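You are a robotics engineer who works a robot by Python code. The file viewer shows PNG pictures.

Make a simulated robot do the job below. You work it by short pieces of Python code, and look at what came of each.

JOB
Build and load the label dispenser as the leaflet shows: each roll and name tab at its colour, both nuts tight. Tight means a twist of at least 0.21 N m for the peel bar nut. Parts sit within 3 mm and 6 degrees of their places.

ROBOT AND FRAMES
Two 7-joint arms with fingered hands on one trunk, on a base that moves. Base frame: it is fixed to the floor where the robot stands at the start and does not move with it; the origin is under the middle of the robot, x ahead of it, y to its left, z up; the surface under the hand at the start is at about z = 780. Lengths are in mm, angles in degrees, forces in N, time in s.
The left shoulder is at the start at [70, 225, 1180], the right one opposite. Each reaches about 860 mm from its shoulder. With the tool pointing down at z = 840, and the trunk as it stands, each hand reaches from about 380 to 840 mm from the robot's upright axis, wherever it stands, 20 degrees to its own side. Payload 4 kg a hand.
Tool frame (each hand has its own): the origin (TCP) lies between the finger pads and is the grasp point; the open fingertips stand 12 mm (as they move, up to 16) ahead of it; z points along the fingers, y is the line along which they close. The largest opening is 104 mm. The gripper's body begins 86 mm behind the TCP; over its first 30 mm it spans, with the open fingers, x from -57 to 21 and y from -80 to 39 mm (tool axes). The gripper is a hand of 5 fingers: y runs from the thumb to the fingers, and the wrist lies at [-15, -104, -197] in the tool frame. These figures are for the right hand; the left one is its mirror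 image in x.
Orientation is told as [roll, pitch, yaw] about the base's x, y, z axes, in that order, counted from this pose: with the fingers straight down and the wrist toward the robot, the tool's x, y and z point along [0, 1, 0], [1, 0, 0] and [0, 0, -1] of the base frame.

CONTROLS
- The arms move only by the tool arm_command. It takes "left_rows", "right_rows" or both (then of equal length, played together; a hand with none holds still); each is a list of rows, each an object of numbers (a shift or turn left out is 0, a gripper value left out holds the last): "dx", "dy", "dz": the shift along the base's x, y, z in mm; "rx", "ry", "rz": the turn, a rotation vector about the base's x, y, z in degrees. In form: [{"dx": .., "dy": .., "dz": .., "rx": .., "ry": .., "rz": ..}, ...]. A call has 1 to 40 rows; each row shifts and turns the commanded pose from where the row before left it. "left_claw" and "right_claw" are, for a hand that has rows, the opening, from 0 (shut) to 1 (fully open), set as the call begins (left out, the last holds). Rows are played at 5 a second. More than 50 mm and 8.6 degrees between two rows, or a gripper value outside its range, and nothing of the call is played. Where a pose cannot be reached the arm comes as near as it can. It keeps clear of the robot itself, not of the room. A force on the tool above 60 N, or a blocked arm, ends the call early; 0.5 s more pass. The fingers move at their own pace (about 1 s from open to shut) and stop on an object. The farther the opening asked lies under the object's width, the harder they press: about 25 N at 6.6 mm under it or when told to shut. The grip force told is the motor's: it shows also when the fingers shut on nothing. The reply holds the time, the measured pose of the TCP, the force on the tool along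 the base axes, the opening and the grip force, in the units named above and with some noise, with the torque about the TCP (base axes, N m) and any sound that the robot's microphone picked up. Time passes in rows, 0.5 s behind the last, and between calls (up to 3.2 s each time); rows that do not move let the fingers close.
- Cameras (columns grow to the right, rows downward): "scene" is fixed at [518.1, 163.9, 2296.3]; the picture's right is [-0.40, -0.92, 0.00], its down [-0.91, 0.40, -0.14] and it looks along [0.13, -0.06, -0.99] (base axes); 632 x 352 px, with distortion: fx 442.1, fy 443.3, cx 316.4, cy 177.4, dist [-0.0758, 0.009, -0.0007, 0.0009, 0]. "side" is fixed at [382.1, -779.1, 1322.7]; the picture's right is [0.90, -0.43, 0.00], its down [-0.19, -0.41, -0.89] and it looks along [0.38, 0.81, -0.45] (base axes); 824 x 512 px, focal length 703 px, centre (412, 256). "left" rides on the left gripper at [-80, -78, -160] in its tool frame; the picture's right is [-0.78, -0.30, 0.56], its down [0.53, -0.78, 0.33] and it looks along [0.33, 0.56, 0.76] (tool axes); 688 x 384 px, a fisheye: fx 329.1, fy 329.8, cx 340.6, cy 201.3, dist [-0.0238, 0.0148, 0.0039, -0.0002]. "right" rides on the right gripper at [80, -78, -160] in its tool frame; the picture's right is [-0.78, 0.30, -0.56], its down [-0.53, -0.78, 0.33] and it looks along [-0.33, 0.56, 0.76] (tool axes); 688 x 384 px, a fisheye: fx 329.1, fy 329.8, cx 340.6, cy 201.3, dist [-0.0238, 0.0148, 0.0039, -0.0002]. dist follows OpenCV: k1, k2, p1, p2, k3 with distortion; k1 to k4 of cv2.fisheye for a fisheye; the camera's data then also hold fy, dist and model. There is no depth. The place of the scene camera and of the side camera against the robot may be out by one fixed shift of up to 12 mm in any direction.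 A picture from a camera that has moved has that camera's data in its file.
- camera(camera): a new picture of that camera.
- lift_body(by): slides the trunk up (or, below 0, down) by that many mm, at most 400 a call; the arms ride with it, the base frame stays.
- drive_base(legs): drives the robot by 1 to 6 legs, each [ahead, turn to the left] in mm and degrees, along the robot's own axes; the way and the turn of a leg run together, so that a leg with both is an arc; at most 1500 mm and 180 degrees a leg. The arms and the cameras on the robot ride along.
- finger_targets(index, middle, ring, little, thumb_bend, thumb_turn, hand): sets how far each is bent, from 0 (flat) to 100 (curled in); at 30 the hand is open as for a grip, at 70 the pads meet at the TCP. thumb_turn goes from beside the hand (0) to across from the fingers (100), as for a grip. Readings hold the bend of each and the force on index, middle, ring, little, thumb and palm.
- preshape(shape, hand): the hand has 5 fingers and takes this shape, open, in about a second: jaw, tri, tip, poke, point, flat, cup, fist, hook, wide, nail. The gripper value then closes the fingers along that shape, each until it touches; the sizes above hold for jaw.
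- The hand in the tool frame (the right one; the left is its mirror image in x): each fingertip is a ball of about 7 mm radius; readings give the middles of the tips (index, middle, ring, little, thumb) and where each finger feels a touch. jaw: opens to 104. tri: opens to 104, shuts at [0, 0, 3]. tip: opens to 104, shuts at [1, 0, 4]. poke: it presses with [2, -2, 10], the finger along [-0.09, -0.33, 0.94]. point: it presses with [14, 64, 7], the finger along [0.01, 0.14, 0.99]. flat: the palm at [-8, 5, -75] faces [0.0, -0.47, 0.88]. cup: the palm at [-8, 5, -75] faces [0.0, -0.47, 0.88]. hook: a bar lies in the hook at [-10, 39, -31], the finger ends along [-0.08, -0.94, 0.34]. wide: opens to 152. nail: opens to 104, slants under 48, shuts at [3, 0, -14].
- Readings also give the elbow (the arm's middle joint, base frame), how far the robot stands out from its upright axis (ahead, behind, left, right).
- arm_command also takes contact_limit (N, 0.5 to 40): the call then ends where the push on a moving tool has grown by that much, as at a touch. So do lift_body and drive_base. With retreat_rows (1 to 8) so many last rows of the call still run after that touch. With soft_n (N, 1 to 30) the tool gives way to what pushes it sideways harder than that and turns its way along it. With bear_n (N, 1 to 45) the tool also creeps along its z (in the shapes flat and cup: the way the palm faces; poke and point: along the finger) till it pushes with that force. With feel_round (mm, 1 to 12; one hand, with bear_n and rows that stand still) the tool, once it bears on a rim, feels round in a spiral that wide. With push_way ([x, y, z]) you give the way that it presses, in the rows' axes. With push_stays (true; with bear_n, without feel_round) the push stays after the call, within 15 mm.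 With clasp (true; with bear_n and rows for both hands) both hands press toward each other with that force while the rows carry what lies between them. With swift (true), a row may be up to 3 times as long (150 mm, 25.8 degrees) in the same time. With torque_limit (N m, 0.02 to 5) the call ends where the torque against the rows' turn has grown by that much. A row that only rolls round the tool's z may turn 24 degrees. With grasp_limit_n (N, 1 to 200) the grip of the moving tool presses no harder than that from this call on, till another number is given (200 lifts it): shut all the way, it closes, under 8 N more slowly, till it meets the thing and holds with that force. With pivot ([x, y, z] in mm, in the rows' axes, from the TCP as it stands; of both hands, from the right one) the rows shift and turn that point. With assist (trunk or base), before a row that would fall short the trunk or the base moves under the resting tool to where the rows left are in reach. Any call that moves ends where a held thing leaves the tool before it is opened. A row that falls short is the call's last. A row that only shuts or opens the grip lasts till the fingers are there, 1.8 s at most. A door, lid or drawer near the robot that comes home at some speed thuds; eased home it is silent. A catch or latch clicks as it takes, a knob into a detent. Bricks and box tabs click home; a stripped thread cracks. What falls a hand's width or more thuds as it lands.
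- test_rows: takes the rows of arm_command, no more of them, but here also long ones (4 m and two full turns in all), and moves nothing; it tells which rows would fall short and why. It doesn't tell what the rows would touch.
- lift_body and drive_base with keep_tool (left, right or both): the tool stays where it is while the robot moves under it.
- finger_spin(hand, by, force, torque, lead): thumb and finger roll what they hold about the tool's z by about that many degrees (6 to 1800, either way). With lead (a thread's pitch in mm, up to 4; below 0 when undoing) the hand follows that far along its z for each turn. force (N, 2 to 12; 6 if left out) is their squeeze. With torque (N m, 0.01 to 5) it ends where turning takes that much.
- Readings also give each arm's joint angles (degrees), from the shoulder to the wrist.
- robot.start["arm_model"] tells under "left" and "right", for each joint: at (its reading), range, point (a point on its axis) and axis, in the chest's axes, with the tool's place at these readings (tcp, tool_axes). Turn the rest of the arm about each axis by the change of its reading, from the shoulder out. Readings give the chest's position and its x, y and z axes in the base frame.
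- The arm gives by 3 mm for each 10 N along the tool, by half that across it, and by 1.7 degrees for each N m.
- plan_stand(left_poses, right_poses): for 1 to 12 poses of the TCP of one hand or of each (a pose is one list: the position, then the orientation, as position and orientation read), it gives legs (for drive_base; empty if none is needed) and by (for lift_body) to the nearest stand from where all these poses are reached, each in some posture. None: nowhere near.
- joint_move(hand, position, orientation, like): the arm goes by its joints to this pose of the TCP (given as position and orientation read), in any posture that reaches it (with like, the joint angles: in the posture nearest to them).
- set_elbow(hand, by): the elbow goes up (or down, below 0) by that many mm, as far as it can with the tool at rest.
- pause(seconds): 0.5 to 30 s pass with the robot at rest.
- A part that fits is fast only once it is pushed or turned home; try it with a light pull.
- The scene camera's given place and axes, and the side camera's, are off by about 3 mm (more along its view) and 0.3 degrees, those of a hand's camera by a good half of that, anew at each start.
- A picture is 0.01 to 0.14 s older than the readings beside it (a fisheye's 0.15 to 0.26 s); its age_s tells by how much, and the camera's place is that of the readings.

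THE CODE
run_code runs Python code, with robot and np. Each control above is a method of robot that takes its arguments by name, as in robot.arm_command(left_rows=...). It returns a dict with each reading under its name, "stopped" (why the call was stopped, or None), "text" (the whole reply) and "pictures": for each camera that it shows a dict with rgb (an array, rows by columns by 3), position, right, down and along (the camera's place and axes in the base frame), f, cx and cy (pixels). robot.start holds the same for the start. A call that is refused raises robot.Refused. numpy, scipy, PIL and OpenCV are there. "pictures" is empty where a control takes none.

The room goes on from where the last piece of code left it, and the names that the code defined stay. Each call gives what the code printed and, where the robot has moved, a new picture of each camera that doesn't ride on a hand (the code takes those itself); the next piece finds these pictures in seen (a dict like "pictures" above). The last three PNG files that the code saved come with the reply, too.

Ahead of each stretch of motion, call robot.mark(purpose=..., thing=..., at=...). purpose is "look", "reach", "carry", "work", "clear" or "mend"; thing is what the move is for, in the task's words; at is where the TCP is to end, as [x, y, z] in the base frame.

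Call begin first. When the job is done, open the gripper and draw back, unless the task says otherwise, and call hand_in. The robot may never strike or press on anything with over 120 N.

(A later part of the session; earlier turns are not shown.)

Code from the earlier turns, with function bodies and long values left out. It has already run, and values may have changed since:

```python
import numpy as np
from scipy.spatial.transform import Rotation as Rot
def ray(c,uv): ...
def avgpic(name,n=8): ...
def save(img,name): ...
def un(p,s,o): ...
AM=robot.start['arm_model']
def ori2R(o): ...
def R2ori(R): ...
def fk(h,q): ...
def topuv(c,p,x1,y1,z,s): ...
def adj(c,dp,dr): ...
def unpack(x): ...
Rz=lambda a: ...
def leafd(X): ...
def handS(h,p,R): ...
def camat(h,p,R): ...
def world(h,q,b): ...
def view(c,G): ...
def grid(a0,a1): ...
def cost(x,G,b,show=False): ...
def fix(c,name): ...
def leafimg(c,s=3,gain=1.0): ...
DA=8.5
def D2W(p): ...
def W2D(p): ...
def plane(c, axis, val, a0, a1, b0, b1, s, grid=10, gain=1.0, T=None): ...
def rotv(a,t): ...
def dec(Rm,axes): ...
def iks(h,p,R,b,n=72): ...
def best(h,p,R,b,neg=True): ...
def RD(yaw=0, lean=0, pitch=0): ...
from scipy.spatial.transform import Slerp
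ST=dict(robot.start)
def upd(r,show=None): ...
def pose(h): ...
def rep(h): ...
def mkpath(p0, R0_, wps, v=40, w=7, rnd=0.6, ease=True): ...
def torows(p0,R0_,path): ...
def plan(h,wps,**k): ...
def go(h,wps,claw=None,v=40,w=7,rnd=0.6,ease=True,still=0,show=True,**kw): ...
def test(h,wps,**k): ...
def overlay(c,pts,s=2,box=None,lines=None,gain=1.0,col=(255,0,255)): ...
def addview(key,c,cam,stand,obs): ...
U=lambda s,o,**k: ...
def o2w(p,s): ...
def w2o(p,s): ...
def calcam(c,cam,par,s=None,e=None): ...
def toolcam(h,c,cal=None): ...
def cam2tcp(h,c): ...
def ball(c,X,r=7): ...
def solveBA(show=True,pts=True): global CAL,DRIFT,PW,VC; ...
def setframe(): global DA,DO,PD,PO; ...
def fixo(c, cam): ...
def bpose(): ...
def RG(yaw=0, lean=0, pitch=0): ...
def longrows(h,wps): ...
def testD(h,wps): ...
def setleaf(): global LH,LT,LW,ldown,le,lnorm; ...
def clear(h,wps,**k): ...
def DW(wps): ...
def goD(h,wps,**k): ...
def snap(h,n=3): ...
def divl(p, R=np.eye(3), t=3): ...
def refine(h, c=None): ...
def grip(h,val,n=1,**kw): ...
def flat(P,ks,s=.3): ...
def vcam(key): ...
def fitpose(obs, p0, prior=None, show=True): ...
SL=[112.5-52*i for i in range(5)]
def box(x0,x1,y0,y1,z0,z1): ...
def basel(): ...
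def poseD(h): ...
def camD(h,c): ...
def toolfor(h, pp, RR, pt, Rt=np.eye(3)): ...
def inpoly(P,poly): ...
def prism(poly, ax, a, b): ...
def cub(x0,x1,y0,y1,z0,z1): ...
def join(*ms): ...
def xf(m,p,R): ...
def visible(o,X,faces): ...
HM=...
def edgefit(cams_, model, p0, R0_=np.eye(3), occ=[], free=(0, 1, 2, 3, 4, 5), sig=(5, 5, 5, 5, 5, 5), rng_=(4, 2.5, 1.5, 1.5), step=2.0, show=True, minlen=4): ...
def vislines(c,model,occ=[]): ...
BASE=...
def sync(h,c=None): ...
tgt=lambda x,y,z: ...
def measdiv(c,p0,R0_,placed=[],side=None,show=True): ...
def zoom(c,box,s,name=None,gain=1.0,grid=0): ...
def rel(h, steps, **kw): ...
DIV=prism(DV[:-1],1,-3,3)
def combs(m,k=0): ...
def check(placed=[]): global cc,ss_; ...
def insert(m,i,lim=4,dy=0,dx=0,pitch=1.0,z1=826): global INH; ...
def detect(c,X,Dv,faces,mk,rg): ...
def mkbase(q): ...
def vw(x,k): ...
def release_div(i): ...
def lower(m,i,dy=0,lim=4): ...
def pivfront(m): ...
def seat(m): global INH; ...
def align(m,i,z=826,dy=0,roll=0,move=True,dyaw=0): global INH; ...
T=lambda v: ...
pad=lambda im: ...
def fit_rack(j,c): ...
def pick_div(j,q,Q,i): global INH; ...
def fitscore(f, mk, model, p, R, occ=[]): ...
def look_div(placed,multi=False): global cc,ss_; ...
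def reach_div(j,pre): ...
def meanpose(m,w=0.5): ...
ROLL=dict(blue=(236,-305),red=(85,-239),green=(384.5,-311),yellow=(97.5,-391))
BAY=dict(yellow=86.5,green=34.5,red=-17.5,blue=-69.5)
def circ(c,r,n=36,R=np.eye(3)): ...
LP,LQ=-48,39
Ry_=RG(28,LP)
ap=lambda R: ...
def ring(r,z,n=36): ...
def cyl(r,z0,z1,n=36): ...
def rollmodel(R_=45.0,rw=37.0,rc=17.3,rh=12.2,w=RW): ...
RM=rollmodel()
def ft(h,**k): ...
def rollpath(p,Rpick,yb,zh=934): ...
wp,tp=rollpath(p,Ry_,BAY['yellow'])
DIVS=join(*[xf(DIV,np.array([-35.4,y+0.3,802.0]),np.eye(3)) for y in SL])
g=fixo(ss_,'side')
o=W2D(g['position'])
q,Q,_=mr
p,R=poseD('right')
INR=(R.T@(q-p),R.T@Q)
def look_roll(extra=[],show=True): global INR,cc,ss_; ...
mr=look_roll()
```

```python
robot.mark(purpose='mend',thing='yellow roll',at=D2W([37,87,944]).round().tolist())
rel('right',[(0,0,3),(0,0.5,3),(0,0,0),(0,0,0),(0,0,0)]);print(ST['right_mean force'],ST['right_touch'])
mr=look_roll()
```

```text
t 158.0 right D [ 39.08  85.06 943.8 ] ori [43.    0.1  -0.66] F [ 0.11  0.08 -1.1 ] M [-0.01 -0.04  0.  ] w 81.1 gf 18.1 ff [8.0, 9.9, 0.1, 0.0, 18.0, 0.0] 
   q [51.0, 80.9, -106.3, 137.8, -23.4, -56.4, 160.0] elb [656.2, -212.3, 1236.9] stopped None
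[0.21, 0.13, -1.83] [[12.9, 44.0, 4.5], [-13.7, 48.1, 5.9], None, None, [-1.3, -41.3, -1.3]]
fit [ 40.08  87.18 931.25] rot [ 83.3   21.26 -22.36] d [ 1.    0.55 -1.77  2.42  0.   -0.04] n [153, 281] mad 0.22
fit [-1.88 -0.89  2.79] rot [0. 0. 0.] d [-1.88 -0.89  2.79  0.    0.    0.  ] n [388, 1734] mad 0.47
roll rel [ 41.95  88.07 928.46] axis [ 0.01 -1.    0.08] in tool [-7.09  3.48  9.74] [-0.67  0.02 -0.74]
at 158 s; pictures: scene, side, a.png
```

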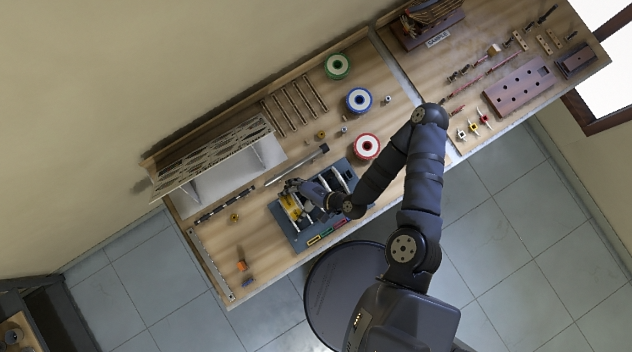

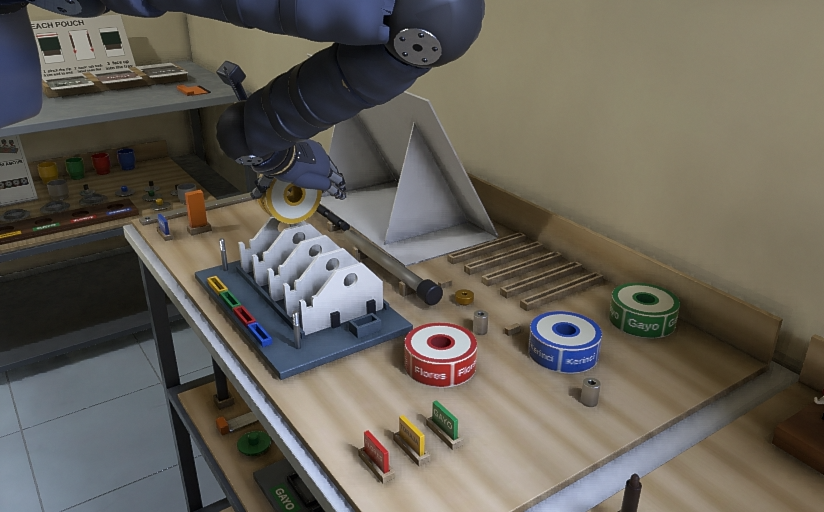

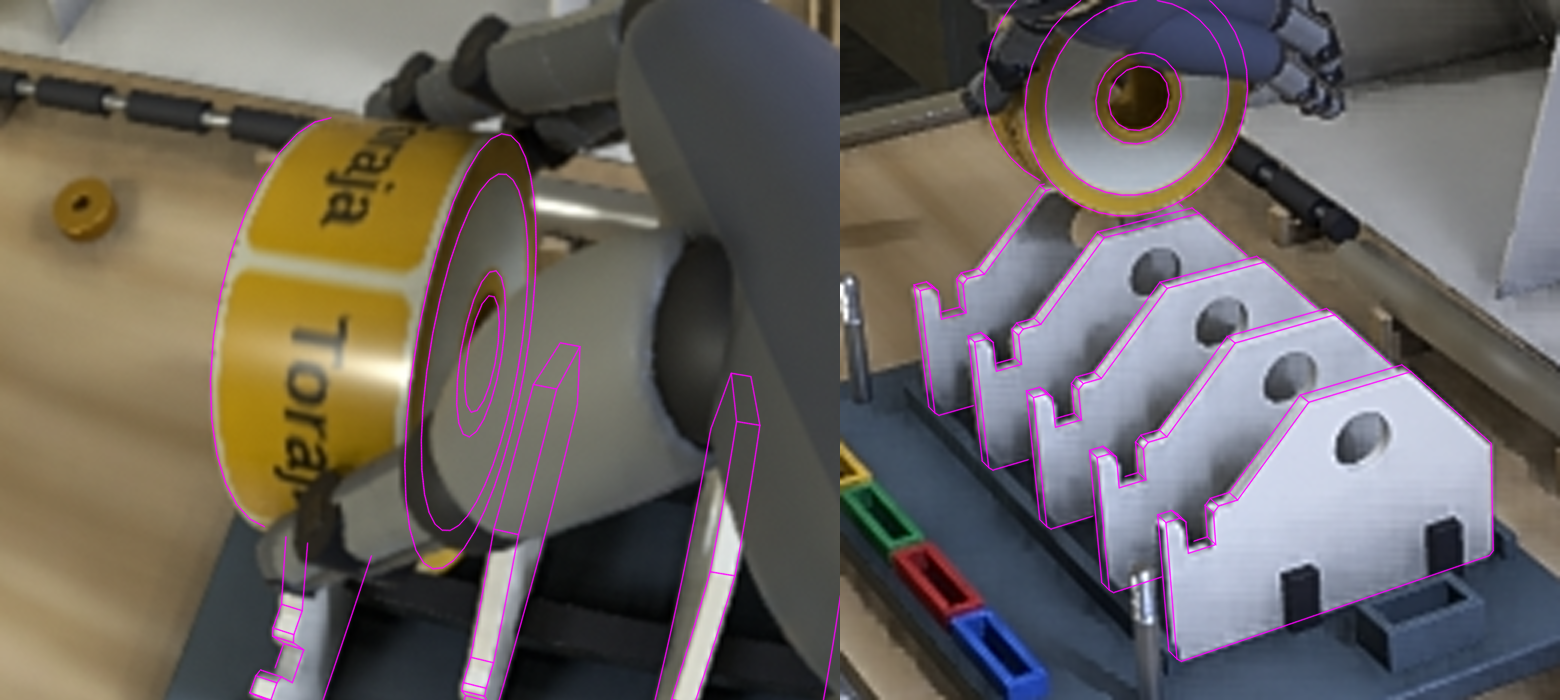

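```python
robot.mark(purpose='carry',thing='yellow roll',at=D2W([35,86,876]).round().tolist())
q,Q,pb=mr;p,R=poseD('right')
steps=[(-1.5,0.8,0,1.0,0,-0.2),(-1.5,0.8,-1,1.0,0,-0.2),(0,0,-3),(0,0,-4)]+[(0,-0.25,-5)]*10+[(0,0,-3)]*2+[(0,0,-2)]*3
r=rel('right',steps,pivot=(Rz(DA)@(q-p)).tolist(),contact_limit=3.5)
upd(robot.pause(seconds=0.5));print('meanF',np.array(ST['right_mean force'])@Rz(DA),ST['right_finger forces'])
mr=look_roll()
```

```text
t 162.4 right D [ 35.77  84.56 878.3 ] ori [44.9   0.3  -0.96] F [-0.27  0.24 -1.2 ] M [-0.02  0.    0.  ] w 81.1 gf 18.3 ff [8.2, 9.8, 0.1, 0.0, 17.8, 0.0] 
   q [45.7, 73.2, -110.4, 126.8, -35.8, -57.2, 172.3] elb [667.8, -188.2, 1201.3] stopped stopped in row 19 (right hand): the force on the tool changed by as much as was asked; the commanded pose now lies on the row's line, as far along as the tool got
meanF [ 0.02 -0.23 -0.88] [8.1, 9.8, 0.1, 0.0, 17.9, 0.0]
fit [ 37.2   87.11 865.13] rot [ 84.48  21.78 -22.29] d [-0.66 -0.54  0.1  -0.71  0.    0.3 ] n [129, 114] mad 0.31
fit [-1.58  0.37  1.76] rot [0. 0. 0.] d [-1.58  0.37  1.76  0.    0.    0.  ] n [408, 1688] mad 0.50
roll rel [ 38.78  86.75 863.37] axis [ 0.01 -1.    0.06] in tool [-7.41  2.83  9.28] [-0.66  0.03 -0.75]
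at 163 s; pictures: scene, side, a.png
```

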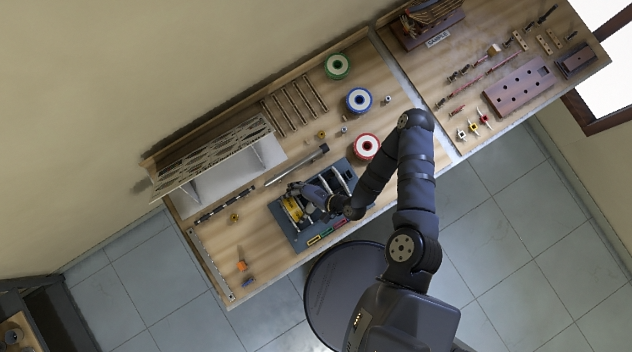

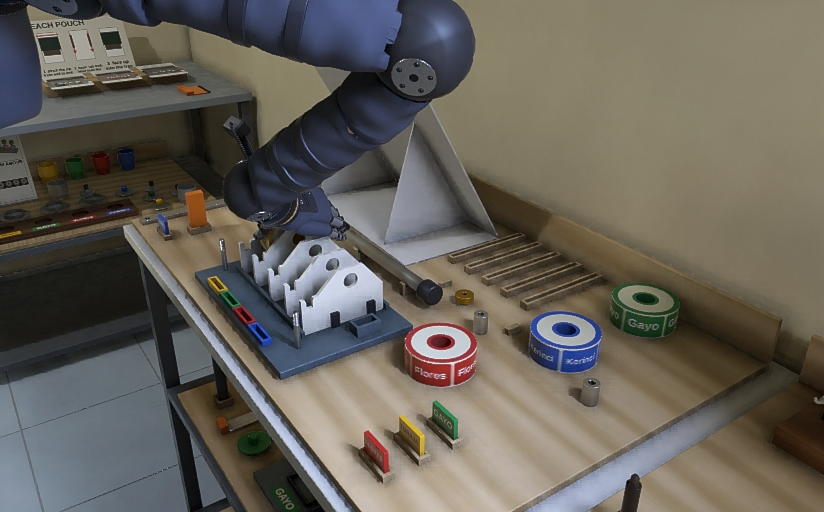

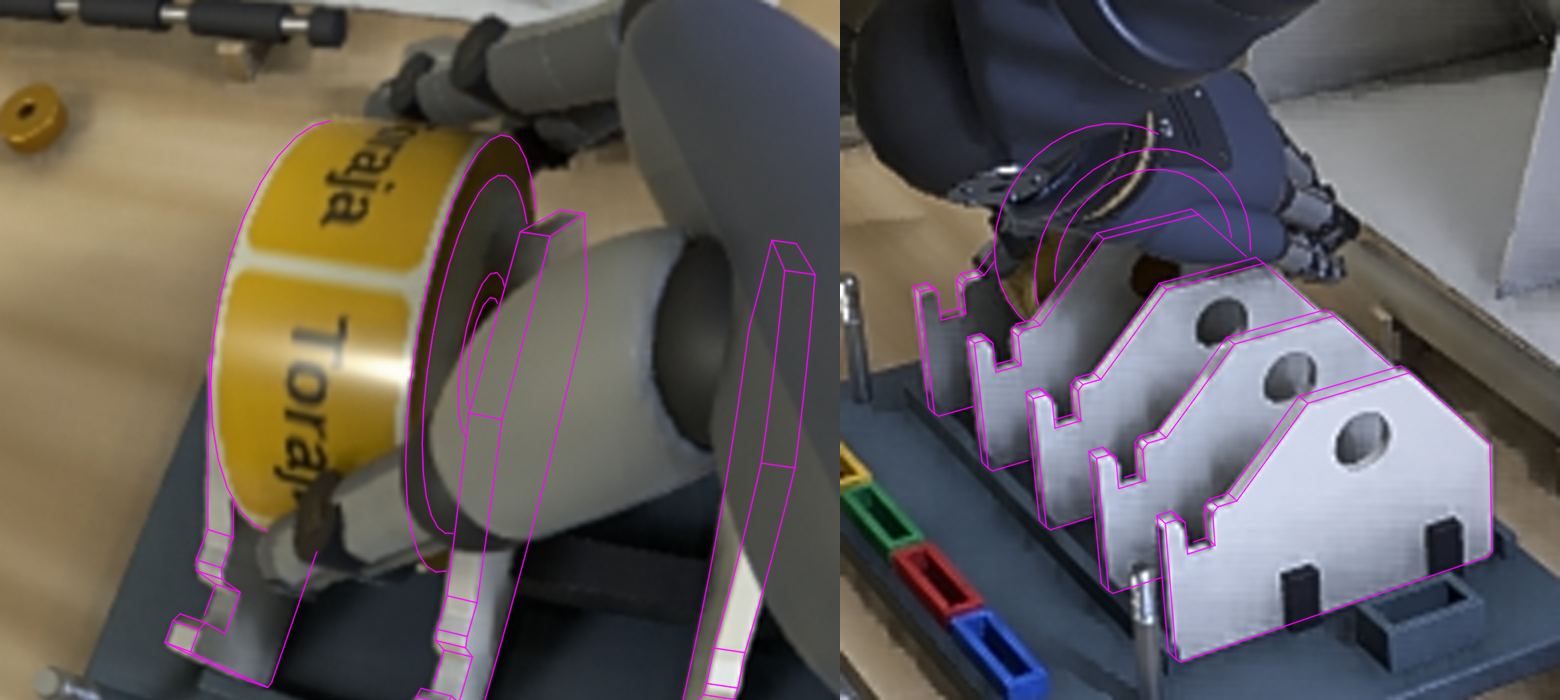

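```python
robot.mark(purpose='clear',thing='yellow roll',at=D2W([36,70,945]).round().tolist())
ft('right',index=25,middle=25,thumb_bend=27)
sync('right');p,R=poseD('right')
x,y=ROLL['green']=(385.0,-310.5);Rg_=RG(76,LP);gg=np.array([x,y,810])-ap(Rg_)*4
sl=Slerp([0,1],Rot.from_matrix([pose('right')[1],Rg_]))
wpg=[(p+[0,-3,35],None,20),(p+[8,-35,68],sl(0.08).as_matrix()),([200,-190,935],sl(0.65).as_matrix()),(gg+[0,0,68]-ap(Rg_)*14,Rg_)]
rows=plan('right',DW(wpg+[(gg,Rg_)]),w=7.5,rnd=0.5);print(len(rows));print(robot.test_rows(right_rows=rows)['text'])
clear('right',DW(wpg))
```

```text
t 164.0 right D [ 35.73  84.97 877.8 ] ori [44.9   0.2  -0.96] F [-0.73  0.52 -0.1 ] M [ 0.02 -0.02  0.  ] w 109.1 gf 0.1 ff [0.0, 0.2, 0.0, 0.0, 0.0, 0.0] 
   q [45.6, 73.0, -110.4, 126.7, -35.9, -57.3, 172.4] elb [664.6, -184.9, 1200.0] stopped None
  tips [[7.3, 63.0, 1.1], [-11.6, 66.8, 2.8], [-28.8, 71.7, -4.7], [-46.0, 63.8, -23.7], [-3.5, -61.5, 1.0]] bend [27.0, 25.0, 21.0, 21.0, 26.0, 99.0] touch [[13.4, 44.2, 4.0], [-14.0, 49.1, 6.8], None, None, [-1.4, -41.4, -0.6]]
20
every row is in reach
right fingertips at the last pose, as now bent (base frame): [[1030.0, -86.0, 805.0], [1044.0, -83.0, 817.0], [1050.0, -79.0, 836.0], [1048.0, -87.0, 860.0], [1026.0, -210.0, 813.0]]
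rows 20 min leaflet,wall clearance, lowest z [117.88  53.77 855.82] [ 8 19  0]
at 164 s; pictures: scene, side
```

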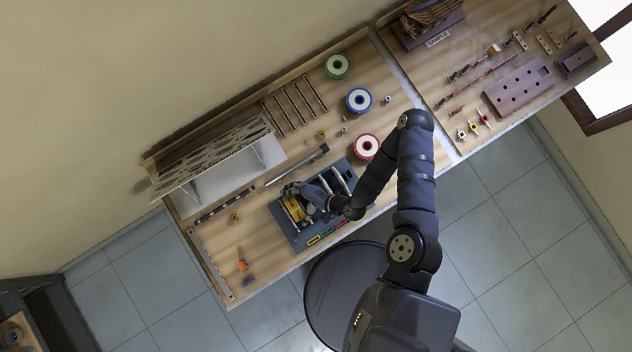

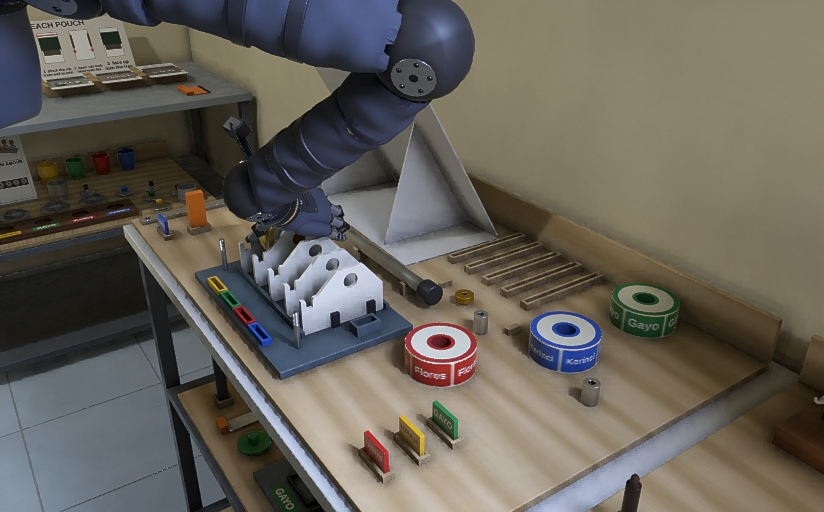

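```python
robot.mark(purpose='reach',thing='green roll',at=D2W(gg).round().tolist())
goD('right',wpg,w=7.5,rnd=0.5,still=2)
def see_roll(k):
    c=sync('right',snap('right',4));f=fixo(c,'right');x,y=ROLL[k]
    q=edgefit([(f,HM['open'],1)],RM,[x,y,808],free=(0,1,2),sig=(3,3,1.5,1,1,1),rng_=(6,4,2.5,1.5,1.5))[0]
    return c,f,q
cgr,f,qg=see_roll('green')
L=vislines(f,xf(RM,qg,np.eye(3)))+[D2W([[429,-150,856],[429,-460,856]]),D2W([[429,-150,790],[429,-460,790]])]
save(overlay(f,None,2.6,(60,20,560,384),L,1.3),'a.png')
```

```text
t 168.4 right D [ 366.47 -306.63  879.5 ] ori [-48.3    0.    76.14] F [ 0.02  0.1  -0.2 ] M [-0.   -0.01  0.01] w 110.2 gf 0.0 ff [0.0, 0.1, 0.0, 0.0, 0.0, 0.1] 
   q [52.3, 83.2, -112.8, 54.6, -125.3, -34.6, 168.1] elb [651.9, -221.5, 1244.7] stopped None
fit [ 381.64 -310.13  808.82] rot [0. 0. 0.] d [-3.36  0.37  0.82  0.    0.    0.  ] n [302] mad 0.24
at 168 s; pictures: scene, side, a.png
```

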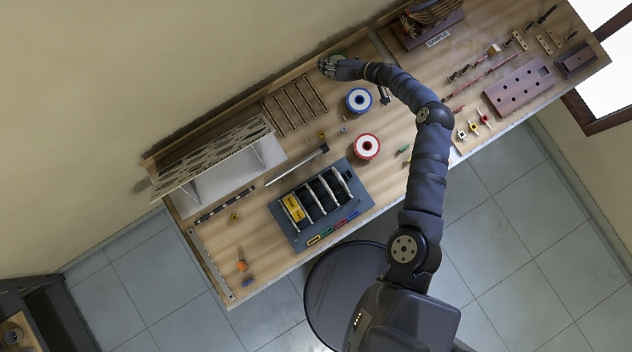

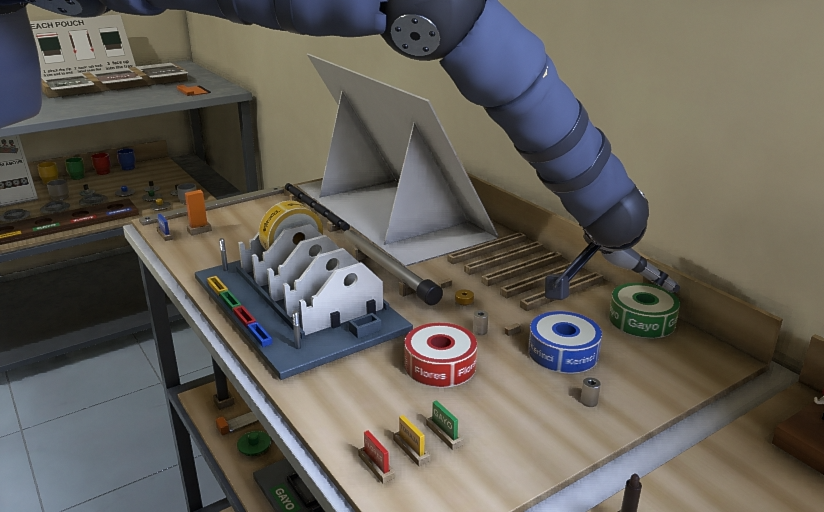

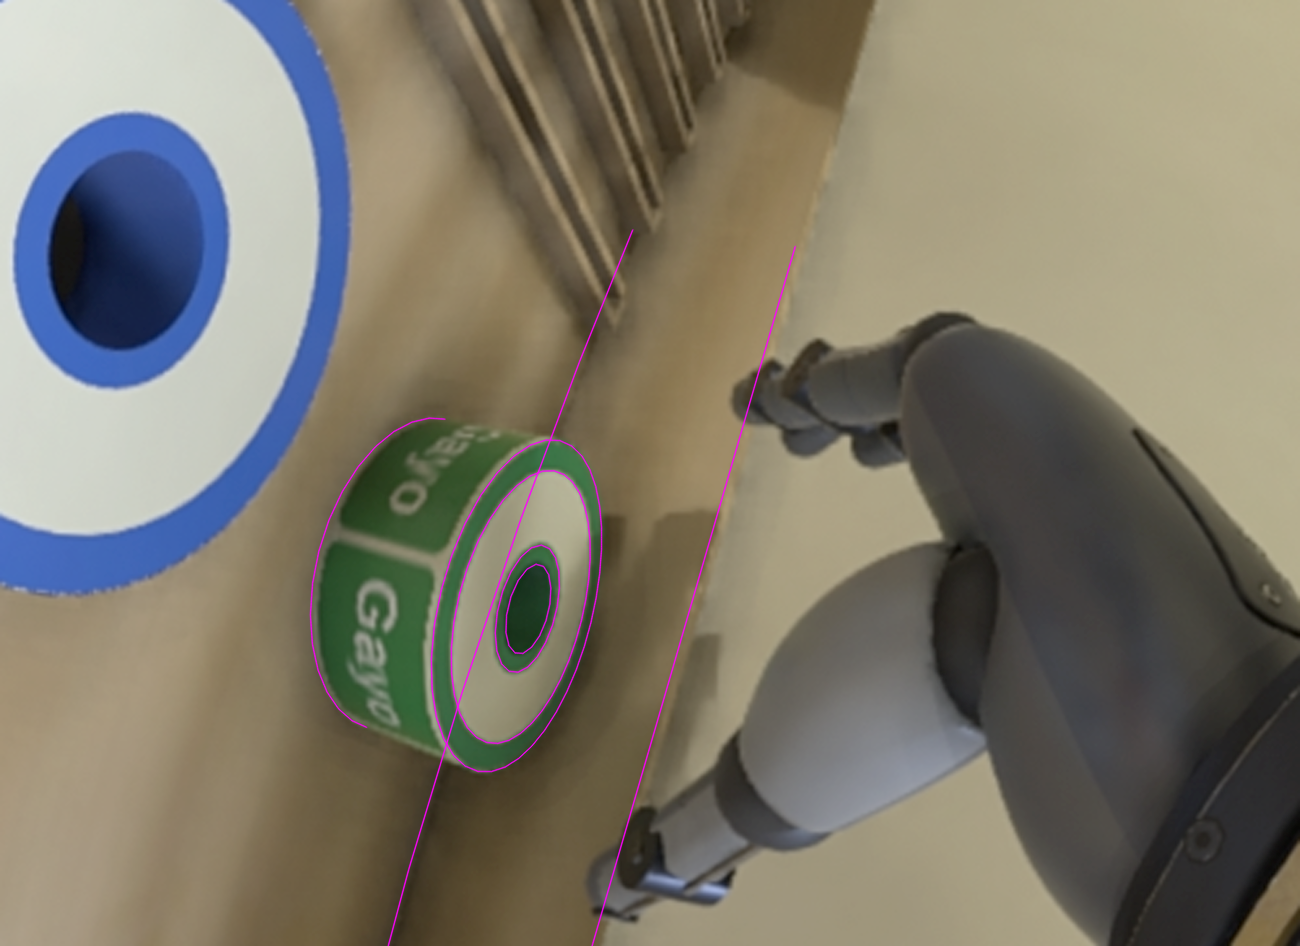

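```python
def pick_roll(k,q,Rp,off=1.8):
    global INR
    g=q-ap(Rp)*off+[0,0,1.0]
    r=goD('right',[(g+[0,0,32],Rp,20),(g,Rp,14)],rnd=0.5,still=1)
    if r['stopped'] or np.linalg.norm(ST['right_ft_force'])>4: return False
    c=sync('right',snap('right'));f=fixo(c,'right');q2=edgefit([(f,HM['roll'],1)],RM,q,free=(0,1,2),sig=(3,3,1.5,1,1,1))[0]
    p,R=poseD('right');print('roll in tool',(q2-p)@R,'rel',q2-p)
    ft('right',index=70,middle=70,thumb_bend=70)
    sync('right');p,R=poseD('right');INR=(np.array([-4.5,2.8,6.5]),R.T);return True
def carry_roll(k,Rp):
    p,R=poseD('right');wp,tp=rollpath(p,Rp,BAY[k]+1,zh=938)
    rows=plan('right',DW(wp),w=7.5,rnd=0.5);t=robot.test_rows(right_rows=rows)['text']
    if 'every row is in reach' not in t: print(t);return False
    robot.mark(purpose='carry',thing=k+' roll',at=D2W(tp-[0,0,72]).round().tolist())
    goD('right',wp,w=7.5,rnd=0.5,still=3);print(ST['right_mean force'],ST['right_fingertips'],ST['right_touch']);return True
Rq=RG(-0.5,43.5)
RUP=Rot.from_euler('x',90,degrees=True).as_matrix()
placed=lambda ks:sum([xf(RM,np.array([38,BAY[k],864]),RUP)[0] for k in ks],[])
if pick_roll('green',qg,Rg_) and ST['right_grip_width']>75 and carry_roll('green',Rg_): mr=look_roll(placed(['yellow']))
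```

```text
t 170.0 right D [ 379.9  -308.12  811.7 ] ori [-48.     0.1   75.94] F [ 0.27 -0.24  0.8 ] M [-0.   -0.03 -0.02] w 110.2 gf 0.1 ff [0.1, 0.1, 0.1, 0.0, 0.1, 0.1] 
   q [48.6, 62.7, -145.4, 28.8, -93.5, -50.5, 172.5] elb [675.6, -148.5, 1164.9] stopped None
fit [ 384.44 -309.69  807.69] rot [0. 0. 0.] d [ 2.79  0.44 -1.14  0.    0.    0.  ] n [123] mad 0.24
roll in tool [-2.16  0.98  7.18] rel [ 6.8  -0.71 -3.22]
t 171.3 right D [ 379.88 -310.85  813.  ] ori [-47.8    0.1   75.84] F [-1.58 -1.68  2.6 ] M [-0.02  0.11  0.05] w 87.0 gf 23.8 ff [13.7, 9.3, 0.1, 0.1, 24.9, 0.0] 
   q [48.7, 62.9, -145.4, 28.8, -93.8, -50.5, 172.8] elb [674.9, -147.9, 1166.9] stopped None
  tips [[12.5, 51.8, 5.5], [-12.8, 52.0, 6.4], [-28.8, 71.7, -4.7], [-46.0, 63.8, -23.7], [-2.2, -47.9, 4.1]] bend [34.0, 35.0, 21.0, 21.0, 32.0, 99.0] touch [[10.2, 41.5, -10.7], [-13.0, 47.3, 5.9], None, None, [-1.1, -36.9, -18.1]]
right hand would fall short: row 5, 6, 7, 8 (row 5: joint 3, 7 at its end (1 is at the shoulder); short by 18.0 mm and 5.0 degrees; another posture of the arm reaches the last pose; with assist the robot looks for a place from which the rows are in reach)
right fingertips at the last pose, as now bent (base frame): [[687.0, 156.0, 951.0], [689.0, 140.0, 932.0], [712.0, 123.0, 930.0], [708.0, 97.0, 931.0], [589.0, 131.0, 942.0]]
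at 171 s; pictures: scene, side
```

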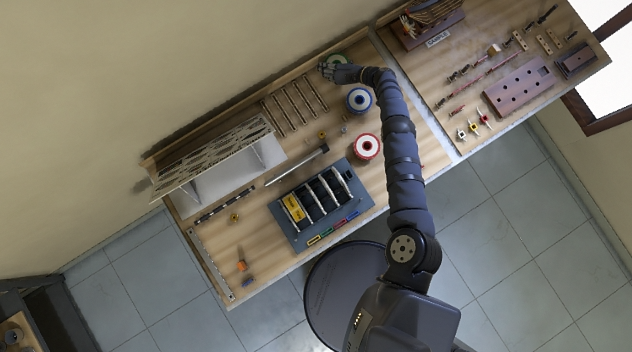

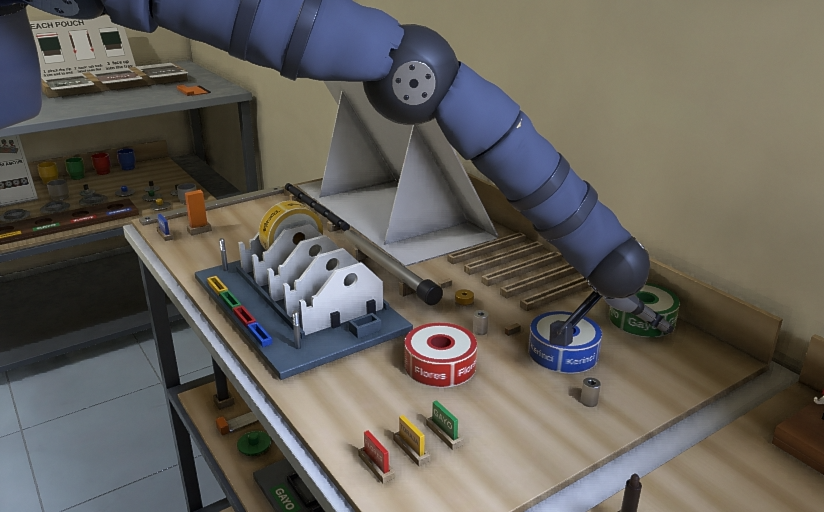

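```python
p,R=poseD('right');RqD=Rz(-DA)@Rq;tp=np.array([38,BAY['green']+1,938])-RqD@INR[0]
for name,(a1,a2,a3) in {'A':((74,-48),(50,-40),(15,5)),'B':((70,-48),(40,-42),(10,0)),'C':((72,-46),(45,-30),(15,15)),'D':((76,-48),(60,-35),(20,10))}.items():
    wp=[(p+[-2,0,22],Rg_,14),(p+[-25,5,62],RG(*a1)),([235,-230,925],RG(*a2)),([110,-90,955],RG(*a3)),(tp+[0,-12,14],Rq),(tp,Rq,12)]
    rows=plan('right',DW(wp),w=7.5,rnd=0.5);t=robot.test_rows(right_rows=rows)['text'].split('\nright fingertips')[0];print(name,len(rows),t)
```

```text
A 23 every row is in reach
B 23 every row is in reach
C 21 every row is in reach
D 23 every row is in reach
at 171 s; pictures: scene, side
```

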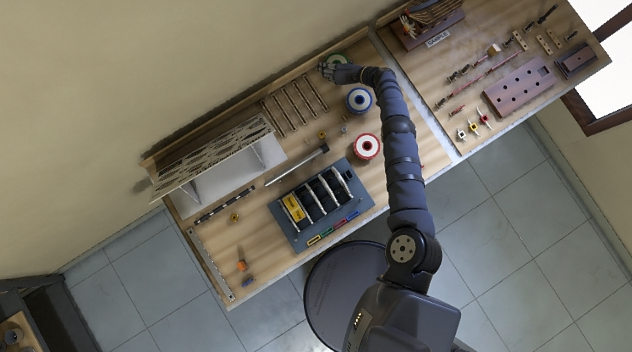

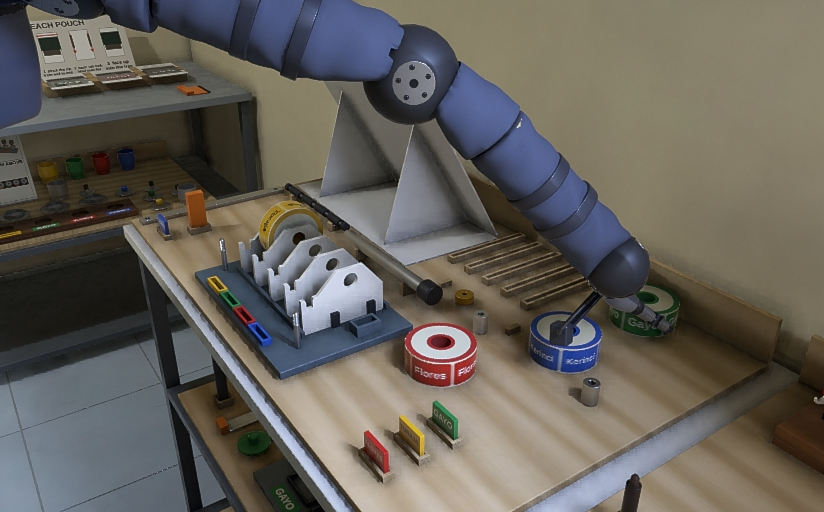

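```python
a1,a2,a3=((72,-46),(45,-30),(15,15))
wp=[(p+[-2,0,22],Rg_,14),(p+[-25,5,62],RG(*a1)),([235,-230,925],RG(*a2)),([110,-90,958],RG(*a3)),(tp+[0,-12,14],Rq),(tp,Rq,12)]
robot.mark(purpose='carry',thing='green roll',at=D2W(tp-[0,0,72]).round().tolist())
goD('right',wp,w=7.5,rnd=0.5,still=3);print(ST['right_mean force'],ST['right_fingertips'],ST['right_touch'])
mr=look_roll(placed(['yellow']))
```

```text
t 176.8 right D [ 40.35  33.45 945.4 ] ori [43.4   0.2  -0.16] F [-0.67 -0.4  -2.5 ] M [ 0.05 -0.02  0.  ] w 81.1 gf 19.8 ff [9.9, 10.3, 0.0, 0.0, 19.5, 0.2] 
   q [76.5, 91.9, -136.1, 137.4, -33.7, -46.6, 166.4] elb [629.2, -256.3, 1274.4] stopped None
[0.26, -0.54, -1.78] [[14.0, 50.2, 5.0], [-15.4, 51.9, 7.6], [-28.8, 71.7, -4.7], [-46.0, 63.8, -23.7], [0.2, -46.5, 5.1]] [[10.1, 41.2, -8.1], [-14.6, 48.4, 5.1], None, None, [0.1, -35.7, -16.0]]
fit [ 41.1   32.67 933.85] rot [ 69.84  56.82 -59.21] d [-0.09 -0.14 -1.32 -6.17  0.    2.4 ] n [118, 281] mad 0.39
fit [-2.68 -2.46  3.59] rot [0. 0. 0.] d [-2.68 -2.46  3.59  0.    0.    0.  ] n [519, 1677] mad 0.49
roll rel [ 43.78  35.13 930.26] axis [ 0.04 -1.    0.09] in tool [-5.51  2.72  7.37] [-0.66  0.04 -0.75]
at 177 s; pictures: scene, side, a.png
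```

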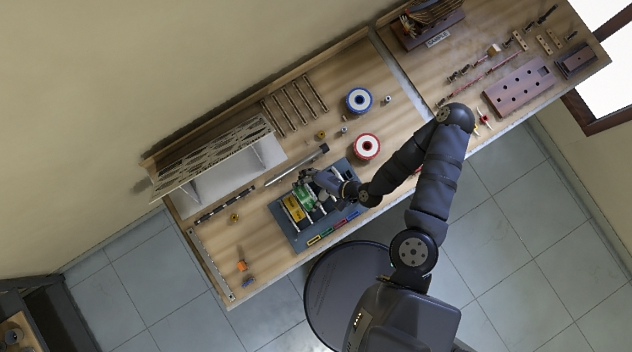

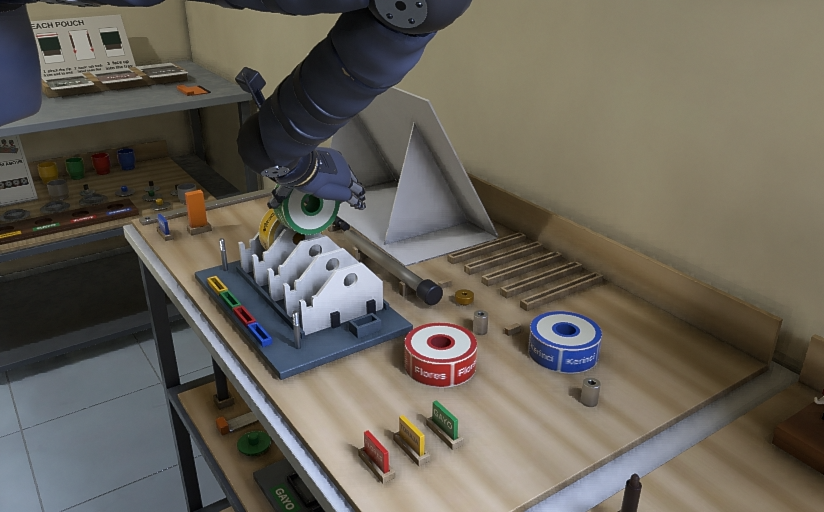

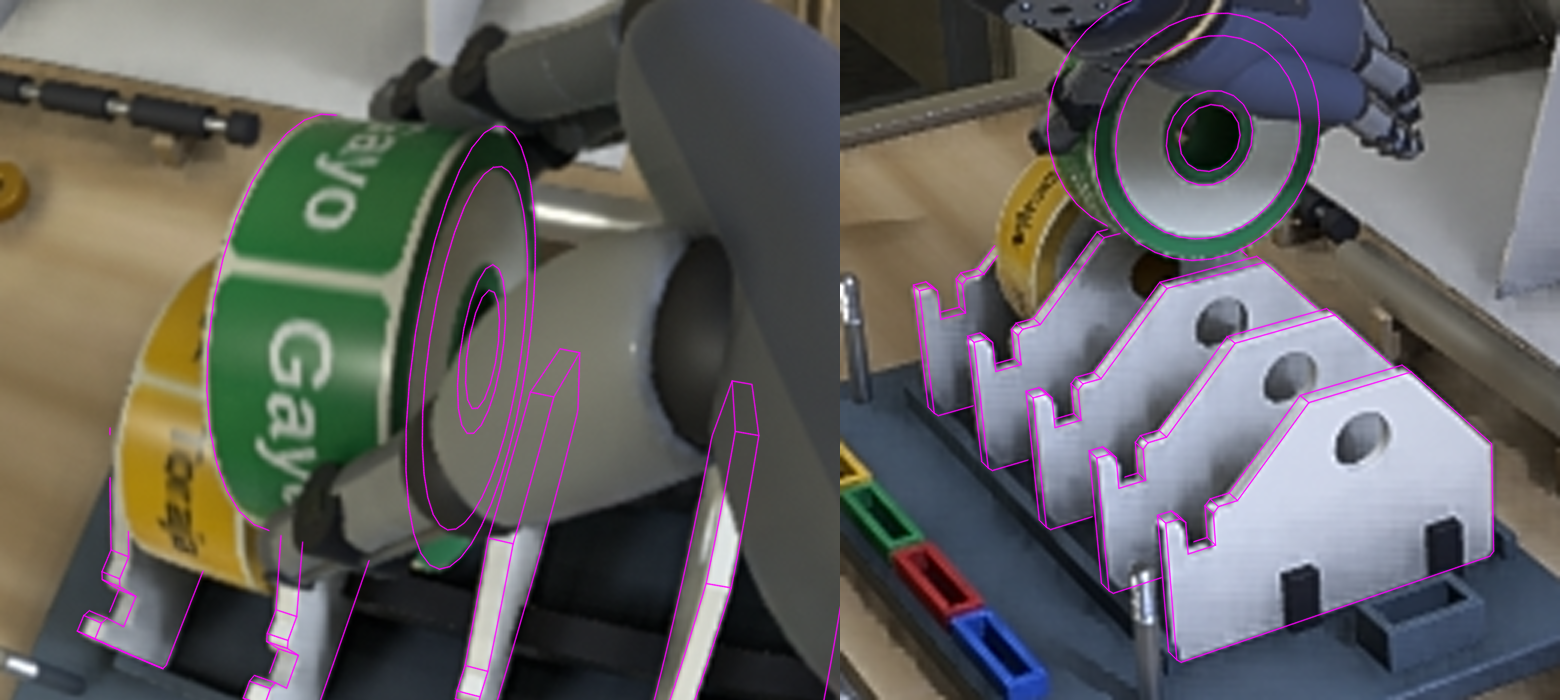

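```python
f=fixo(cc,'right');g=fixo(ss_,'side');q,Q,pb=mr
best_=[]
for t in (-4,0,4):
  for dy in (0,2):
    a=edgefit([(f,HM['roll'],1),(g,None,0.3)],RM,q+[0,dy,0],Rot.from_euler('x',t,degrees=True).as_matrix()@Q,occ=DIVS[0],free=(0,1,2,3,5),rng_=(4,2.5,1.5,1.5),show=False)
    s=fitscore(f,HM['roll'],RM,*a);best_.append((s,a));print(round(float(s),1),a[0],a[1][:,2])
q,Q=max(best_,key=lambda a:a[0])[1]
save(overlay(f,None,6,(250,175,400,350),vislines(f,xf(RM,q,Q)),2.0),'a.png')
```

```text
85.7 [ 42.71  34.41 930.61] [ 0.01 -0.99  0.13]
58.8 [ 40.98  33.24 932.29] [ 0.03 -0.98  0.17]
58.6 [ 40.06  31.88 933.03] [ 0.06 -0.99  0.12]
85.5 [ 42.76  34.48 930.72] [ 0.01 -0.99  0.12]
60.6 [ 40.46  32.31 932.6 ] [ 0.05 -0.99  0.1 ]
60.1 [ 40.21  32.05 932.86] [ 0.05 -0.99  0.11]
at 177 s; pictures: a.png
```

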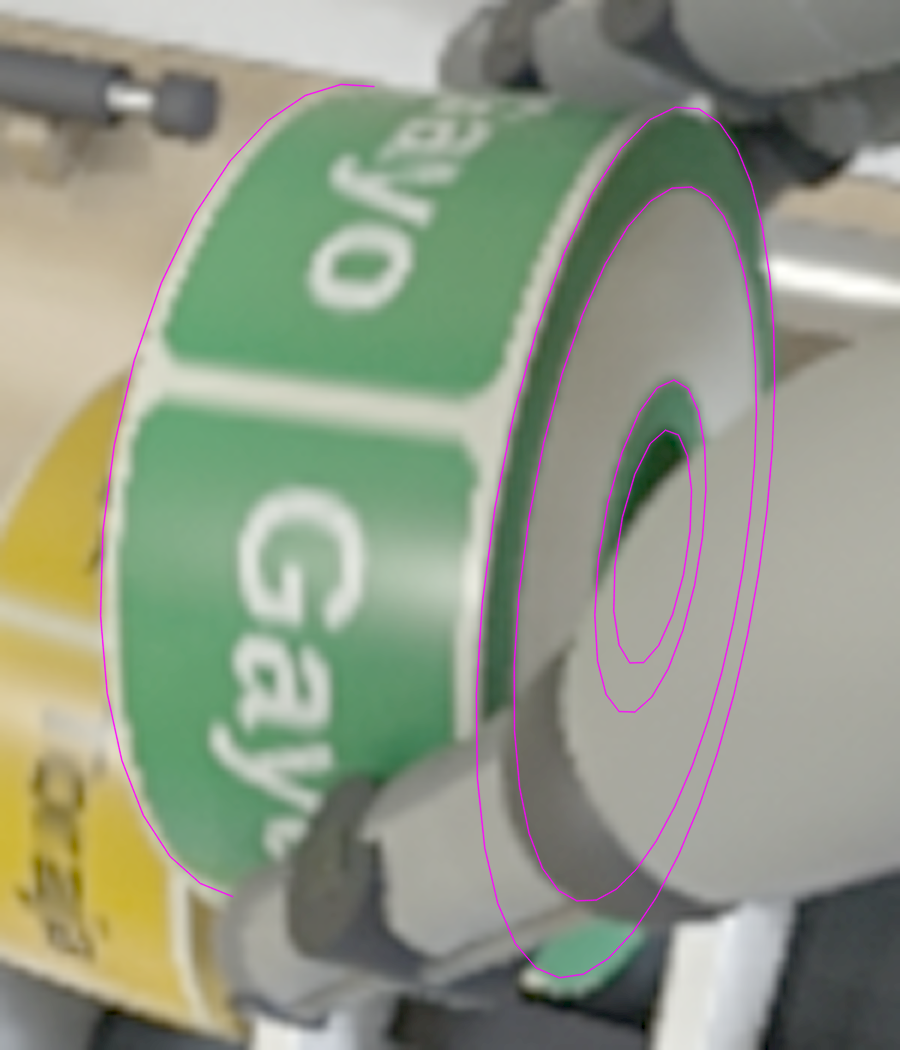

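```python
RW=36.4;RM=rollmodel(w=RW)
def look_roll(extra=[],show=True):
    global cc,ss_,INR
    cc=sync('right',snap('right'));ss_=avgpic('side',4);p,R=poseD('right');f=fixo(cc,'right');g=fixo(ss_,'side')
    q,Q=p+R@INR[0],R@INR[1];cand=[]
    for t,d in [(0,0),(-4,0),(-4,2),(0,2),(-7,1)]:
        a=edgefit([(f,HM['roll'],1),(g,None,0.3)],RM,q+[0,d,-d],Rot.from_euler('x',t,degrees=True).as_matrix()@Q,occ=DIVS[0]+extra,free=(0,1,2,3,5),rng_=(5,3,2,1.5),show=False)
        cand.append((fitscore(f,HM['roll'],RM,*a),a))
    q,Q=max(cand,key=lambda a:a[0])[1];print([round(float(a[0])) for a in cand],q)
    oc=xf(RM,q,Q)[0]+extra
    pb,Rb=edgefit([(f,HM['roll'],1),(g,None,.4)],join(DIVS,BASE),[0,0,1],occ=oc,free=(0,1,2),sig=(2,2,.5,1,1,1),rng_=(4,3,2,1.5))
    print('roll rel',q-pb,'axis',Q[:,2].round(3).tolist(),'in tool',(q-p)@R,Q[:,2]@R);INR=(R.T@(q-p),R.T@Q)
    mod=join(xf(RM,q,Q),xf(DIVS,pb,Rb))
    a=overlay(f,None,3,(200,150,480,384),vislines(f,mod,extra),1.4);b=overlay(g,None,4,(220,170,400,345),vislines(g,mod,extra))
    save(np.hstack([a[:700],b[:700]]),'a.png')
    return q,Q,pb
def torel(steps): return [dict(zip(['dx','dy','dz','rx','ry','rz'],[float(a) for a in (*(Rz(DA)@(list(s)+[0]*6)[:3]),*(Rz(DA)@(list(s)+[0]*6)[3:6]))])) for s in steps]
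p,R=poseD('right');INR=(R.T@(q-p),R.T@Q)
steps=[(-2,0.5,0,1.3,0,-0.2)]*3+[(0,0,-3),(0,0,-4)]+[(0,-0.25,-5)]*10+[(0,0,-3)]*2+[(0,0,-2)]*4
piv=(Rz(DA)@(q-p)).tolist()
t=robot.test_rows(right_rows=torel(steps))['text'].split('\nright fingertips')[0];print(t)
if 'every row' in t:
    r=rel('right',steps,pivot=piv,contact_limit=3.5)
    upd(robot.pause(seconds=0.5));print('meanF',np.array(ST['right_mean force'])@Rz(DA),ST['right_finger forces'])
    mr=look_roll(placed(['yellow']))
```

```text
right hand would fall short: row 5, 7, 9 (row 5: joint 3, 7 at its end (1 is at the shoulder); short by 5.0 mm and 0.0 degrees; another posture of the arm reaches the last pose; with assist the robot looks for a place from which the rows are in reach)
at 177 s; pictures: scene, side
```

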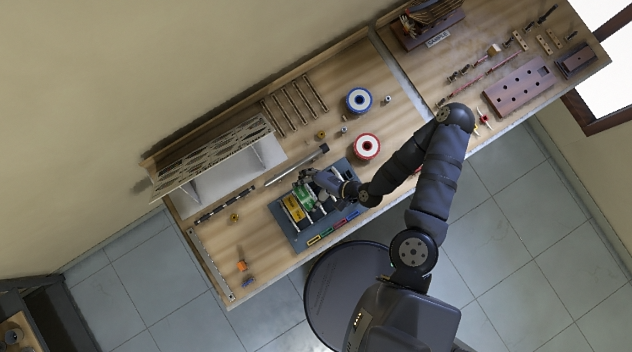

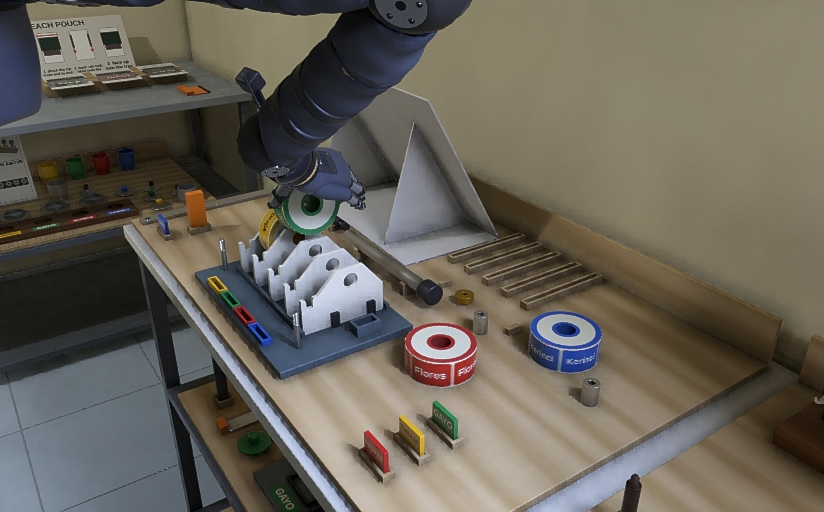

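```python
def swivel(h,pD,R,b=None,sel=None):
    Q,d,El=iks(h,D2W(pD),R,b or bpose());rg=np.array(AM[h]['range'])
    if Q is None: print('out of reach',d);return
    Q=(Q+180)%360-180;mg=np.minimum(Q-rg[:,0],rg[:,1]-Q).min(1)
    for q_,e,m_ in zip(Q,El,mg):
        if m_>0 and (sel is None or sel(q_)): print(q_.round(0),W2D(e).round(0),int(m_))
print(bpose());swivel('right',[36,35,942],RG(0,47.4),sel=lambda q:q[5]<0);print();swivel('right',[36,35,876],RG(0,47.4),sel=lambda q:q[5]<0)
```

```text
[177.8, 74.9, np.float64(46.55187925606574), 1287.9]
[-37.   4.  27. 136.  44. -51.  32.] [-356. -227. 1013.] 8
[-34.  -0.  29. 136.  45. -54.  28.] [-362. -204. 1006.] 8
[-32.  -4.  32. 136.  46. -57.  23.] [-366. -180. 1000.] 8
[-30.  -8.  34. 136.  46. -61.  20.] [-369. -155.  994.] 8
[-27. -12.  37. 136.  46. -64.  16.] [-370. -130.  991.] 8
[-24. -15.  39. 136.  46. -68.  12.] [-369. -105.  988.] 7
[-21. -19.  43. 136.  46. -71.   9.] [-367.  -80.  987.] 4
[-18. -22.  46. 136.  45. -74.   5.] [-362.  -56.  987.] 1
[  76.  -17.  139.  136.   -5. -115.  -81.] [ -38.  160. 1195.] 0
[  79.  -13.  142.  136.   -9. -114.  -86.] [ -20.  150. 1209.] 0
[  81.   -9.  145.  136.  -12. -114.  -91.] [  -2.  138. 1223.] 1
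[-63.  82.   3. 136. -39. -43. 167.] [ -56. -370. 1249.] 3
[-61.  77.   4. 136. -37. -40. 161.] [ -75. -379. 1236.] 4
[-60.  73.   5. 136. -33. -37. 155.] [ -95. -386. 1223.] 6
[-59.  68.   6. 136. -29. -34. 148.] [-115. -391. 1209.] 7
[-57.  64.   7. 136. -24. -32. 140.] [-136. -394. 1194.] 8
[-56.  59.   8. 136. -19. -31. 132.] [-156. -395. 1180.] 8
[-55.  55.   9. 136. -12. -29. 123.] [-176. -394. 1165.] 8
[-54.  51.  10. 136.  -5. -29. 113.] [-196. -390. 1150.] 8
[-53.  46.  11. 136.   2. -28. 103.] [-216. -385. 1135.] 8
[-51.  42.  13. 136.   9. -29.  93.] [-235. -377. 1120.] 8
[-50.  37.  14. 136.  16. -30.  84.] [-253. -367. 1106.] 8
[-48.  33.  15. 136.  22. -31.  75.] [-270. -355. 1092.] 8
[-47.  29.  17. 136.  27. -33.  67.] [-286. -342. 1078.] 8
[-45.  24.  18. 136.  32. -36.  59.] [-301. -326. 1066.] 8
[-44.  20.  20. 136.  35. -38.  53.] [-315. -309. 1053.] 8
[-42.  16.  22. 136.  38. -41.  47.] [-327. -290. 1042.] 8
[-40.  12.  23. 136.  41. -44.  41.] [-338. -270. 1031.] 8
[-39.   8.  25. 136.  43. -47.  36.] [-348. -249. 1022.] 8

[-38.   5.  22. 125.  47. -39.  24.] [-357. -233. 1017.] 19
[-36.   1.  25. 125.  49. -42.  20.] [-365. -212. 1011.] 19
[-34.  -3.  27. 125.  50. -46.  15.] [-371. -189. 1005.] 19
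[-32.  -7.  30. 125.  50. -49.  11.] [-376. -166. 1000.] 16
[-30. -11.  33. 125.  50. -52.   8.] [-378. -143.  997.] 12
[-27. -14.  36. 125.  50. -56.   4.] [-379. -119.  994.] 8
[-25. -18.  39. 125.  50. -60.   1.] [-378.  -96.  992.] 5
[-22. -21.  43. 125.  50. -63.  -3.] [-375.  -72.  991.] 2
[  64.  -21.  137.  125.    7. -109.  -75.] [ -77.  158. 1136.] 2
[  67.  -17.  141.  125.    3. -110.  -80.] [ -57.  152. 1147.] 5
[  69.  -14.  144.  125.   -1. -110.  -85.] [ -38.  144. 1159.] 2
[  69.   75. -143.  125.  -50.  -58. -170.] [  28. -292. 1239.] 2
[-27.  75. -37. 125. -48. -41. 171.] [ -60. -360. 1196.] 1
[-35.  72. -26. 125. -46. -38. 166.] [ -80. -368. 1186.] 6
[-40.  68. -19. 125. -44. -34. 161.] [-100. -374. 1175.] 11
[-43.  64. -14. 125. -41. -31. 154.] [-121. -378. 1164.] 17
[-45.  59. -10. 125. -37. -29. 147.] [-142. -380. 1153.] 19
[-46.  55.  -6. 125. -32. -26. 139.] [-162. -380. 1141.] 19
[-46.  51.  -3. 125. -25. -24. 130.] [-183. -378. 1129.] 19
[-46.  47.  -1. 125. -17. -22. 119.] [-203. -374. 1117.] 19
[-46.  42.   2. 125.  -8. -21. 107.] [-223. -368. 1106.] 19
[-46.  38.   4. 125.   2. -21.  94.] [-242. -359. 1094.] 19
[-46.  34.   7. 125.  11. -21.  81.] [-261. -349. 1083.] 19
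[-45.  30.   9. 125.  20. -23.  70.] [-278. -337. 1072.] 19
[-44.  25.  11. 125.  27. -24.  59.] [-295. -324. 1061.] 19
[-43.  21.  13. 125.  34. -27.  50.] [-310. -308. 1051.] 19
[-42.  17.  15. 125.  38. -29.  42.] [-324. -292. 1042.] 19
[-41.  13.  18. 125.  42. -32.  36.] [-337. -273. 1033.] 19
[-39.   9.  20. 125.  45. -35.  30.] [-348. -254. 1025.] 19
[153. 105. 143. 125. -48. -41. 171.] [ -60. -360. 1196.] 1
at 177 s; pictures: none, as the robot has not moved
```

```python
upd(robot.set_elbow(hand='right',by=-100),'right')
t=robot.test_rows(right_rows=torel(steps))['text'].split('\nright fingertips')[0];print(t)
mr=look_roll(placed(['yellow']))
```

```text
t 177.3 right D [ 41.31  33.1  944.9 ] ori [43.4   0.2  -0.56] F [-0.73  0.52 -2.  ] M [ 0.04 -0.02 -0.01] w 81.1 gf 20.4 ff [10.0, 10.3, 0.0, 0.0, 19.4, 0.0] 
   q [76.5, 91.8, -136.1, 137.6, -33.3, -47.3, 166.4] elb [625.3, -256.0, 1271.9] stopped None
right hand would fall short: row 5, 7, 9 (row 5: joint 3, 7 at its end (1 is at the shoulder); short by 5.0 mm and 0.0 degrees; another posture of the arm reaches the last pose; with assist the robot looks for a place from which the rows are in reach)
[86, 73, 68, 86, 55] [ 43.62  34.72 931.94]
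fit [-1.88 -1.51  2.74] rot [0. 0. 0.] d [-1.88 -1.51  1.74  0.    0.    0.  ] n [531, 1664] mad 0.24
roll rel [ 45.49  36.23 929.21] axis [-0.0, -0.992, 0.126] in tool [-6.59  4.21 10.62] [-0.64  0.01 -0.77]
at 177 s; pictures: scene, side, a.png
```

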